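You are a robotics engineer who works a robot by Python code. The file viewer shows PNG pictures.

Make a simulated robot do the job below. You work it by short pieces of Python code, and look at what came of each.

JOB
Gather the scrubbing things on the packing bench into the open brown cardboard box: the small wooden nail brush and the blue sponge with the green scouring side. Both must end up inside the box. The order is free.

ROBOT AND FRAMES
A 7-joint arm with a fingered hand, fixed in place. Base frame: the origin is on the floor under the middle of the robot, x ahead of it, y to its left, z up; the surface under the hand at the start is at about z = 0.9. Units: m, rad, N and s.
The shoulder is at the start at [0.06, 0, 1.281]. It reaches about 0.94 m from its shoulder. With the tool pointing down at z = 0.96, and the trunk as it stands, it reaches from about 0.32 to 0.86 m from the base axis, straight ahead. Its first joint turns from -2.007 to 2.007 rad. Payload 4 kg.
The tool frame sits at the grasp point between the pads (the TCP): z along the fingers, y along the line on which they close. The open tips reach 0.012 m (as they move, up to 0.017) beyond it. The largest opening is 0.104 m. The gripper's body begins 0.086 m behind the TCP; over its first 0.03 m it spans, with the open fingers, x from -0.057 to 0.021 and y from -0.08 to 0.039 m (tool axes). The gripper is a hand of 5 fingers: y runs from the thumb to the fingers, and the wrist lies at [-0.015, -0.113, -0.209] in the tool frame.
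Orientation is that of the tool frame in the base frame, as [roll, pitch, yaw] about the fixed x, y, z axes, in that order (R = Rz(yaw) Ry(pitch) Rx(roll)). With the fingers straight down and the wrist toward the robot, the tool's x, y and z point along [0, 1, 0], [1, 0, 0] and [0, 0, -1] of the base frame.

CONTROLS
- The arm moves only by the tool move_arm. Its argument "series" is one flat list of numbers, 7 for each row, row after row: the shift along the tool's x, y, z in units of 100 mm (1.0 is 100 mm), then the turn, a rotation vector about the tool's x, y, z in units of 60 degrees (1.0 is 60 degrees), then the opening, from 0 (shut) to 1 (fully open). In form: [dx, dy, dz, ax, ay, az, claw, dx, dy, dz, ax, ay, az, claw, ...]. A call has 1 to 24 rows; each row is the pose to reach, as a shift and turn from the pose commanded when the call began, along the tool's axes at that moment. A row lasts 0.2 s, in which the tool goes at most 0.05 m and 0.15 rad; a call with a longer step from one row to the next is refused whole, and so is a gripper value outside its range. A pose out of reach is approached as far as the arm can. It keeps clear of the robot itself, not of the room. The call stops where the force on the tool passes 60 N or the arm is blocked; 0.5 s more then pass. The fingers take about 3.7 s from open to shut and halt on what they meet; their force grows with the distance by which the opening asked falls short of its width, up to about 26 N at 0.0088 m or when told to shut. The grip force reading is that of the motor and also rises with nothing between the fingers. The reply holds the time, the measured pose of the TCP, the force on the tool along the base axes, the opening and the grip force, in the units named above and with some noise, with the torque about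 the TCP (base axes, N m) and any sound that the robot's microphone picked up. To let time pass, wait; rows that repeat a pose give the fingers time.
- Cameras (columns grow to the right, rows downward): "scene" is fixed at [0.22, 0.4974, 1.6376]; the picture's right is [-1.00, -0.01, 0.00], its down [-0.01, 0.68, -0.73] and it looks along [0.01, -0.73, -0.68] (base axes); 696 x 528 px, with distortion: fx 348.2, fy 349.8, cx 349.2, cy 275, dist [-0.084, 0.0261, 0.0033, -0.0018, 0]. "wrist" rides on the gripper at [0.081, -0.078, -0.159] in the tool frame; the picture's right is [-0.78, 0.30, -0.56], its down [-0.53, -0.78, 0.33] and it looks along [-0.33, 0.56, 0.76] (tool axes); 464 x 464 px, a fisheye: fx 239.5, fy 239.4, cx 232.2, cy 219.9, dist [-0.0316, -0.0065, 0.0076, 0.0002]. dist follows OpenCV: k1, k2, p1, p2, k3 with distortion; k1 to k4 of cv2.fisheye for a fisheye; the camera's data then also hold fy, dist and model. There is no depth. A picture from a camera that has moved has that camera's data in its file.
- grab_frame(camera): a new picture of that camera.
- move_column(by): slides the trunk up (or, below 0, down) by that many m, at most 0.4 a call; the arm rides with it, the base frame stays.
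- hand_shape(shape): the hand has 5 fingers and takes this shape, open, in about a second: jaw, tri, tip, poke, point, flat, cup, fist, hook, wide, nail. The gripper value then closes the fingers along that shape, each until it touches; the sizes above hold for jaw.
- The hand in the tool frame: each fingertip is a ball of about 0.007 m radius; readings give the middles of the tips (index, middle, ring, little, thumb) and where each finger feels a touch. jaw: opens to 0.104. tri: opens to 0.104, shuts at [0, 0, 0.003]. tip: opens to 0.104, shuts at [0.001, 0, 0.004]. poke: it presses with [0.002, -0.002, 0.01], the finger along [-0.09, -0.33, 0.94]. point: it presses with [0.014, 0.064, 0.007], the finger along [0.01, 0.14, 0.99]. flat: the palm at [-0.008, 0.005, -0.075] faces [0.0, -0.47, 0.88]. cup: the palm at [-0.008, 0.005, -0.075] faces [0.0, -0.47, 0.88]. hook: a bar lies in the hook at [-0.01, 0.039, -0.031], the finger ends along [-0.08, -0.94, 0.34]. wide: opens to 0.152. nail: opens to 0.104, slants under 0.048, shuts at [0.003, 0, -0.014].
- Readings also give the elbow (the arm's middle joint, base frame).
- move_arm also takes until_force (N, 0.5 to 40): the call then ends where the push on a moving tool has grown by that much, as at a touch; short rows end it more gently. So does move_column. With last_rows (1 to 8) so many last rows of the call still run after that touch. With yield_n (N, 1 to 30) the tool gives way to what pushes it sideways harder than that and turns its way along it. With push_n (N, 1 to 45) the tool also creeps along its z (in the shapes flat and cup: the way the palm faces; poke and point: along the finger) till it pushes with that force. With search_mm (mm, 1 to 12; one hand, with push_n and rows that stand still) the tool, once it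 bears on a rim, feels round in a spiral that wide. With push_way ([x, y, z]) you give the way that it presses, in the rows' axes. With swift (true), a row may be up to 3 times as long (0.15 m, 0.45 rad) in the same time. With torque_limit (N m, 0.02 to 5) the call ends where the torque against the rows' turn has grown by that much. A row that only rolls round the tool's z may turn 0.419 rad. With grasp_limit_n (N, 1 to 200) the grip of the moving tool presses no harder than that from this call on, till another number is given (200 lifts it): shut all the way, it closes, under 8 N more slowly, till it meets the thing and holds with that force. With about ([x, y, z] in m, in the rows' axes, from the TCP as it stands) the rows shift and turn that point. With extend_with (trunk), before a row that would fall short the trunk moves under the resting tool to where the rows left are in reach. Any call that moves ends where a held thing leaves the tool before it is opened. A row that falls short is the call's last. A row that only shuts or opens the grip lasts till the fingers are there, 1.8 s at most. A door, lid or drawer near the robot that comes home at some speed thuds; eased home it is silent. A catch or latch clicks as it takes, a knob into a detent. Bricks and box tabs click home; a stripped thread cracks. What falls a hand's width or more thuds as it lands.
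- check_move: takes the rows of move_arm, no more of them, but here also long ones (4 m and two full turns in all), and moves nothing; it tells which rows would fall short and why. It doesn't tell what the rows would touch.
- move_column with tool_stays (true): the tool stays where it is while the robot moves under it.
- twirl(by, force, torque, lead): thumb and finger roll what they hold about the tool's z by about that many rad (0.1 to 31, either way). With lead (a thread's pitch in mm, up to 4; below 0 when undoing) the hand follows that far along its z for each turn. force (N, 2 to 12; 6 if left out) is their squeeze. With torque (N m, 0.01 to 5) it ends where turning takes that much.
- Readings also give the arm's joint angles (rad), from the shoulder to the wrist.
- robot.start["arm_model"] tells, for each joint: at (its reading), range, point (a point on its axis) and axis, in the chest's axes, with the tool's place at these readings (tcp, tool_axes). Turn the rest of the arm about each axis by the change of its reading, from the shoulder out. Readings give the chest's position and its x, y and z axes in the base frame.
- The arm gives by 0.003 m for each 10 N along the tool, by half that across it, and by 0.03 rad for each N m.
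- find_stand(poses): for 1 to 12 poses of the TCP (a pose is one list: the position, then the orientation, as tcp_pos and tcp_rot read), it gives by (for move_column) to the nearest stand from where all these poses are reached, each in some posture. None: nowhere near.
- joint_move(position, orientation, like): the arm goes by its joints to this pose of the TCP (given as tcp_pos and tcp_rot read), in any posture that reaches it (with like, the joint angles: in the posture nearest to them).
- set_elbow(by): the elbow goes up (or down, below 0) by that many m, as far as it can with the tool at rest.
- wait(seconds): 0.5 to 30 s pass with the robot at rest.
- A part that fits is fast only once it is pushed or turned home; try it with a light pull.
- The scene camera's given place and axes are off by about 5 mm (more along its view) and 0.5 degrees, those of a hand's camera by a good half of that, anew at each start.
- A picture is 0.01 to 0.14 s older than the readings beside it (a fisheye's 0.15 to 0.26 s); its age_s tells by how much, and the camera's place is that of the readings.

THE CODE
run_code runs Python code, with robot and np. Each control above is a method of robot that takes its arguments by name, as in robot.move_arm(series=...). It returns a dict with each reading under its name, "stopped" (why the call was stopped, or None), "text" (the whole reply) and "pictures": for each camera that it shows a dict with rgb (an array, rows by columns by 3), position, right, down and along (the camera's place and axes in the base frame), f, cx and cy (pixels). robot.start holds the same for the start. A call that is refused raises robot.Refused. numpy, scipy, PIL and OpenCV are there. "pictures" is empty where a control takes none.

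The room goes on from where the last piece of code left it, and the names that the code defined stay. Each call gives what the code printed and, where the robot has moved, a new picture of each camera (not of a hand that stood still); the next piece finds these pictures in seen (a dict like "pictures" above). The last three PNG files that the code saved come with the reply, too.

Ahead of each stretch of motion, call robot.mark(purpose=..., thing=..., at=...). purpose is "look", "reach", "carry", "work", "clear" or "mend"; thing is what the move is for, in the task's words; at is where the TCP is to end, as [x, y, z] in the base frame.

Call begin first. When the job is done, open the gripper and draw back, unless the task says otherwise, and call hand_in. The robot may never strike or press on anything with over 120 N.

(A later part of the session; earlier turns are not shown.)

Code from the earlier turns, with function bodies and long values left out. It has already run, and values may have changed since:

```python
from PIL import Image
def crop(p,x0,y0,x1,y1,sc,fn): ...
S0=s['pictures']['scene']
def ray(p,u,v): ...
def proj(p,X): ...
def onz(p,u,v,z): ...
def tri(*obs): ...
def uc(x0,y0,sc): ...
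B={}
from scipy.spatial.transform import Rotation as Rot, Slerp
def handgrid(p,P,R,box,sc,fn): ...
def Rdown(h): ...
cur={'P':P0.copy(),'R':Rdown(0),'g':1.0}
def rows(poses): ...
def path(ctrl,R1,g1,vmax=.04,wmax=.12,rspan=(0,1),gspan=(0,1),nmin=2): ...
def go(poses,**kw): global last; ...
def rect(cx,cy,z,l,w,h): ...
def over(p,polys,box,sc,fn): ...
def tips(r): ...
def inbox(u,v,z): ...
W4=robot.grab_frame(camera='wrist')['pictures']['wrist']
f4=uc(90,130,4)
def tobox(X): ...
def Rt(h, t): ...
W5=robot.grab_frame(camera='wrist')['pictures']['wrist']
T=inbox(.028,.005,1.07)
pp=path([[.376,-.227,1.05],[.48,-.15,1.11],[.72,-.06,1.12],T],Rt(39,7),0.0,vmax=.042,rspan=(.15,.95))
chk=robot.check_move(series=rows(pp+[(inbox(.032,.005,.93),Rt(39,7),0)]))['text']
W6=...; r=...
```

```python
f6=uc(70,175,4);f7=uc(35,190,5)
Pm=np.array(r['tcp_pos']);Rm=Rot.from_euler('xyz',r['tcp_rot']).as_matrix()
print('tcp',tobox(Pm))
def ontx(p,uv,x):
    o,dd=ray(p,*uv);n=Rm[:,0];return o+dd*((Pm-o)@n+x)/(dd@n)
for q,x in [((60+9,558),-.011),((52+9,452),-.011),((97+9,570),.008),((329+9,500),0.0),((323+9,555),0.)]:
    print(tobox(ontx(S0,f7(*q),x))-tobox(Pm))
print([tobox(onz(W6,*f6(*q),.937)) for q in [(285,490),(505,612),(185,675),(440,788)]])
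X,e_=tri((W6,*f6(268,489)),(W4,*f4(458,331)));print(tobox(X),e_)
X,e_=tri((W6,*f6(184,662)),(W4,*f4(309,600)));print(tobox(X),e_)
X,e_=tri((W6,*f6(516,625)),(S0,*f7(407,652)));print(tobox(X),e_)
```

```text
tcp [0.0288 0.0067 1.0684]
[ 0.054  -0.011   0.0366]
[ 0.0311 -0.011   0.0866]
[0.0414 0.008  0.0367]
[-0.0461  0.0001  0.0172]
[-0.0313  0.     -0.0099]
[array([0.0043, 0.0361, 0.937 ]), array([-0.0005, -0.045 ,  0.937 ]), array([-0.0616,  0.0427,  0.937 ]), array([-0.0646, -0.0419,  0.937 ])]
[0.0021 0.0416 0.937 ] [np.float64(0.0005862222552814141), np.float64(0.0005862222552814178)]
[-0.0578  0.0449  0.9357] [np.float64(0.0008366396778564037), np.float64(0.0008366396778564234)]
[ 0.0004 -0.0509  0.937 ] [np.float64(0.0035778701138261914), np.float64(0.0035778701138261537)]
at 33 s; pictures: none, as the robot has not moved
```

```python
r=go(path([inbox(.028,.006,1.0),inbox(.030,.006,.950)],Rt(39,8),0.0,vmax=.022))
if not r['stopped'] and np.linalg.norm(r['contact_force'])<2.5:
    r=go([(inbox(.0305,.006,z),Rt(39,8),0.0) for z in (.946,.942,.939,.937,.935,.933,.931)],until_force=2.0)
print(tobox(np.array(r['tcp_pos'])))
```

```text
time_s: 34.6
tcp_pos: [0.8251, -0.0125, 0.9494]
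tcp_rot: [3.007, 0.001, 2.253]
contact_force: [0.3, 0.1, 0.2]
torque: [-0.03, 0.03, 0.01]
grip_width: 0.0298
finger_force: 7.8
shape: jaw
fingertips: [[0.0061, 0.0204, 0.0037], [-0.0108, 0.0209, 0.0041], [-0.0286, 0.0199, -0.0003], [-0.0427, 0.0167, -0.0128], [0.0007, -0.0254, 0.0035]]
touch: [[0.0077, 0.0155, 0.0039], [-0.01, 0.0152, 0.003], [-0.0279, 0.0148, -0.0005], -, [0.0017, -0.0199, 0.0038]]
joint angles: [0.204, 1.574, 0.18, 0.403, 0.637, 0.757, -1.312]
elbow: [0.405, -0.0712, 1.2827]
joints allow a turn about the tool's z of: [1.745, 0.0]
trunk travel left (down, up): [-0.861, 0.129]
chest position: [0.0036, 0.0002, 1.2807]
chest axes: [[1.0, 0.0, -0.0026], [0.0, 1.0, -0.0002], [0.0026, 0.0002, 1.0]]
time_s: 36.3
tcp_pos: [0.8269, -0.0107, 0.9388]
tcp_rot: [3.008, 0.003, 2.252]
contact_force: [0.5, 0.0, 2.3]
torque: [0.0, 0.02, 0.01]
grip_width: 0.0297
finger_force: 8.1
shape: jaw
fingertips: [[0.0061, 0.0204, 0.0037], [-0.0108, 0.0209, 0.0041], [-0.0286, 0.0199, -0.0003], [-0.0427, 0.0167, -0.0128], [0.0012, -0.0248, 0.0036]]
touch: [[0.0069, 0.0165, 0.0038], [-0.0107, 0.0161, 0.004], [-0.0279, 0.0147, -0.0003], -, [0.001, -0.0195, 0.0024]]
joint angles: [0.195, 1.616, 0.176, 0.347, 0.63, 0.768, -1.302]
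elbow: [0.4034, -0.0656, 1.2647]
joints allow a turn about the tool's z of: [1.745, 0.0]
trunk travel left (down, up): [-0.862, 0.128]
chest position: [0.0033, 0.0003, 1.2807]
chest axes: [[1.0, 0.0, -0.0024], [0.0, 1.0, -0.0003], [0.0024, 0.0003, 1.0]]
stopped in row 6: the force on the tool changed by as much as was asked; the commanded pose now lies on the row's line, as far along as the tool got
[0.029  0.0065 0.9388]
at 36 s; pictures: scene, wrist
```

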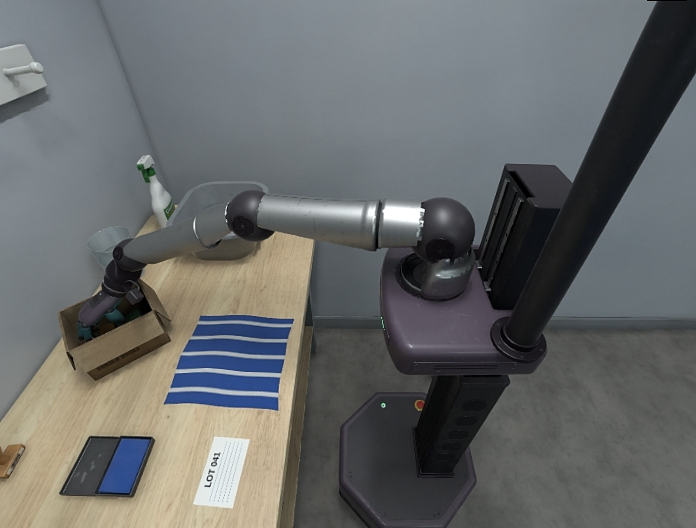

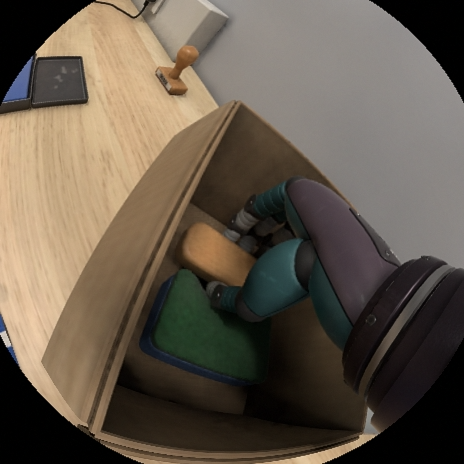

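```python
robot.mark(purpose='clear',thing='small wooden nail brush',at=[.70,-.06,1.15])
r=go([(cur['P'],cur['R'],0.44)])
```

```text
time_s: 37.5
tcp_pos: [0.8273, -0.0103, 0.9377]
tcp_rot: [3.008, 0.003, 2.252]
contact_force: [1.8, 1.4, 2.7]
mean force: [0.53, 0.89, 2.25]
torque: [-0.05, 0.07, -0.04]
grip_width: 0.0458
finger_force: 0.0
shape: jaw
fingertips: [[0.0053, 0.0305, 0.004], [-0.011, 0.03, 0.0039], [-0.0276, 0.0299, -0.0005], [-0.0424, 0.0331, -0.0129], [-0.0008, -0.0316, 0.0035]]
joint angles: [0.195, 1.614, 0.176, 0.351, 0.63, 0.766, -1.302]
elbow: [0.4034, -0.0677, 1.2656]
joints allow a turn about the tool's z of: [1.745, 0.0]
trunk travel left (down, up): [-0.862, 0.128]
chest position: [0.0032, 0.0004, 1.2807]
chest axes: [[1.0, 0.0001, -0.0023], [-0.0001, 1.0, -0.0004], [0.0023, 0.0004, 1.0]]
at 38 s; pictures: scene, wrist
```

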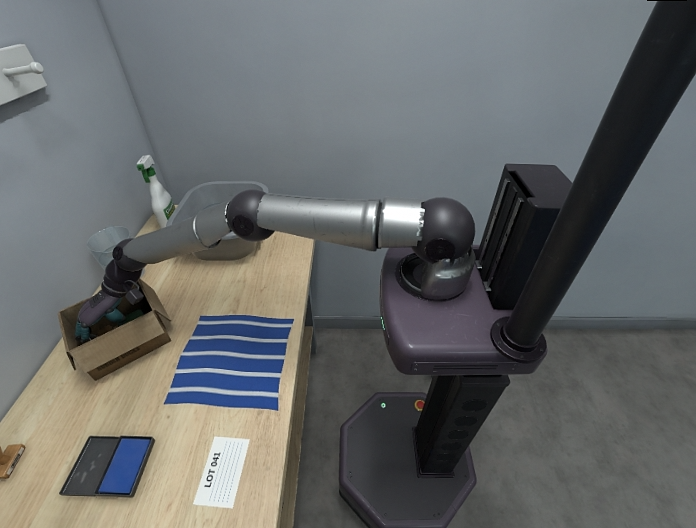

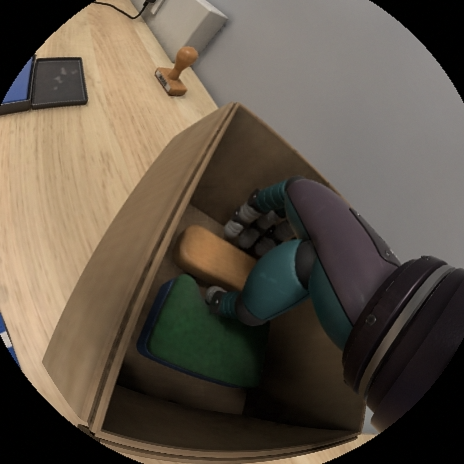

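```python
T=inbox(-.04,.006,1.17)
robot.mark(purpose='clear',thing='open brown cardboard box',at=list(T))
pp=path([inbox(.026,.006,1.0),inbox(.012,.006,1.11),T],Rt(39,5),1.0,vmax=.03,rspan=(.5,1),gspan=(.52,1))
r=go(pp)
W7=robot.grab_frame(camera='wrist')['pictures']['wrist']
W7['rgb']=(255*(W7['rgb']/255.)**.7).astype(np.uint8)
crop(W7,80,150,280,370,4,'a.png')
S7=robot.grab_frame(camera='scene')['pictures']['scene']
Image.fromarray(np.hstack([S0['rgb'][140:528,0:330],S7['rgb'][140:528,0:330]])).resize((1320,776),Image.BICUBIC).save('b.png')
```

```text
time_s: 40.2
tcp_pos: [0.7738, -0.0549, 1.171]
tcp_rot: [3.045, -0.005, 2.247]
contact_force: [1.4, 1.0, -0.3]
torque: [0.02, 0.0, 0.0]
grip_width: 0.0963
finger_force: 0.1
shape: jaw
fingertips: [[0.0065, 0.0577, 0.0033], [-0.0109, 0.0594, 0.0033], [-0.0274, 0.0585, -0.0001], [-0.0427, 0.0575, -0.0186], [-0.0003, -0.0592, 0.0015]]
joint angles: [0.305, 1.026, 0.162, 0.822, 0.571, 0.902, -1.199]
elbow: [0.3442, -0.0895, 1.4642]
joints allow a turn about the tool's z of: [2.269, -0.349]
trunk travel left (down, up): [-0.862, 0.128]
chest position: [0.003, -0.0, 1.2807]
chest axes: [[1.0, 0.0, -0.0022], [0.0, 1.0, -0.0001], [0.0022, 0.0001, 1.0]]
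at 41 s; pictures: scene, wrist, a.png, b.png
```

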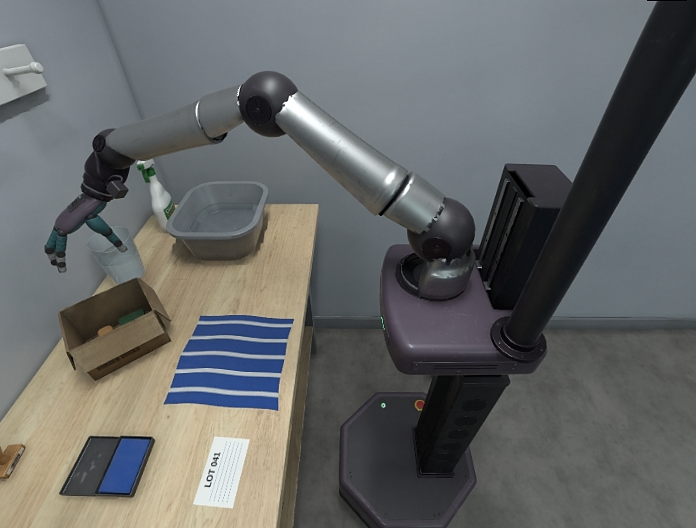

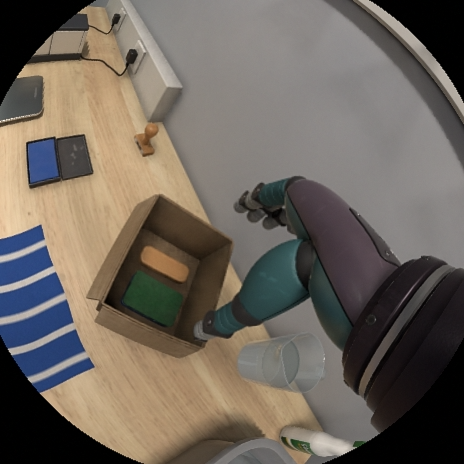

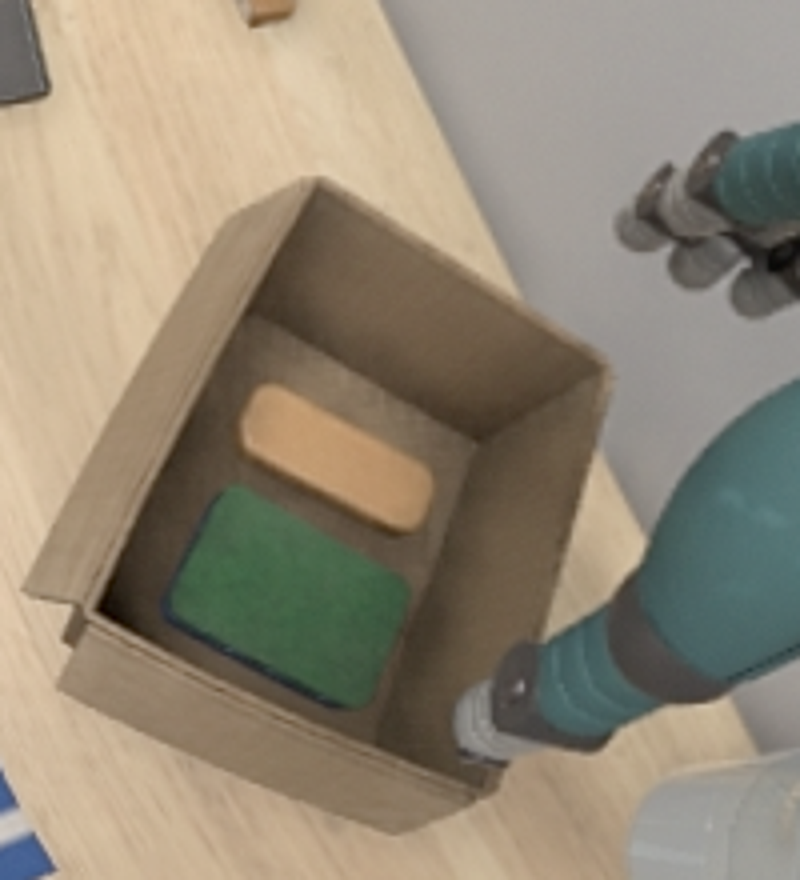

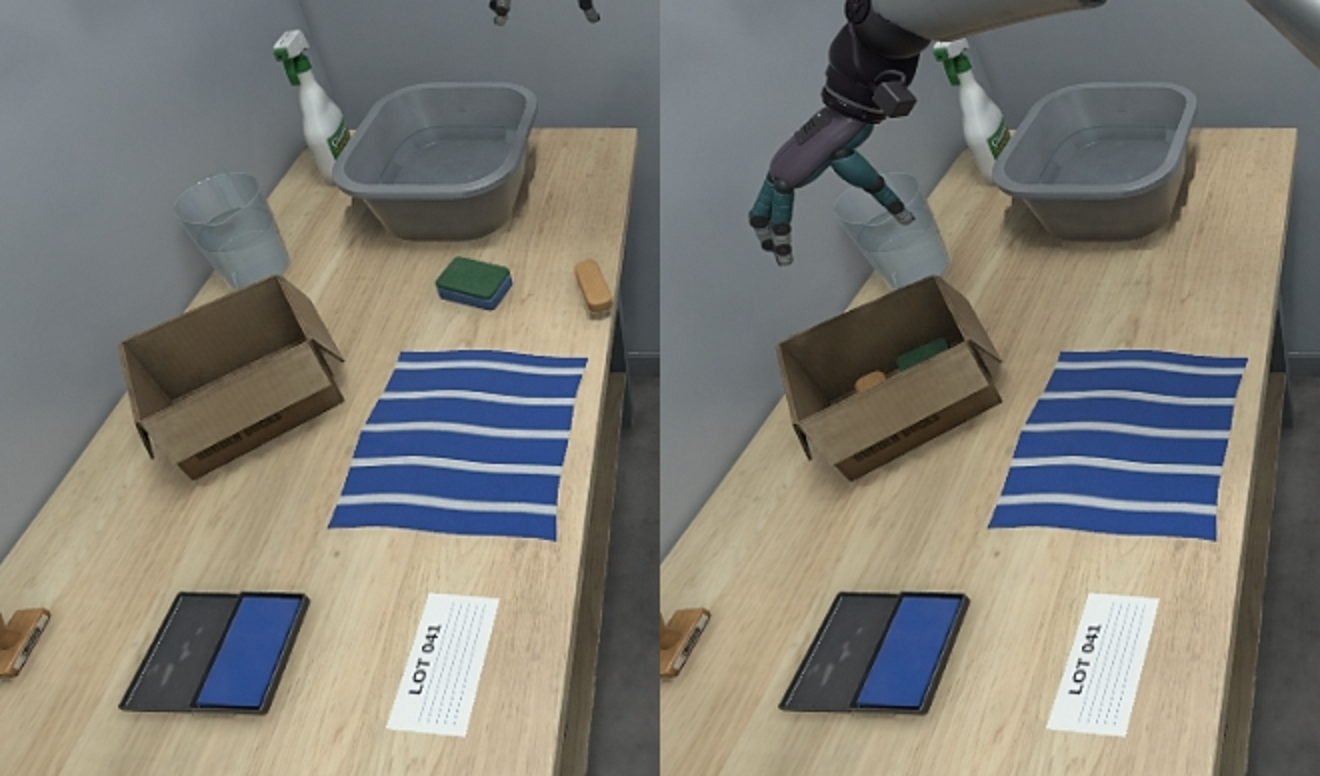

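Request:
hand_in()

```text
Handed in.
```

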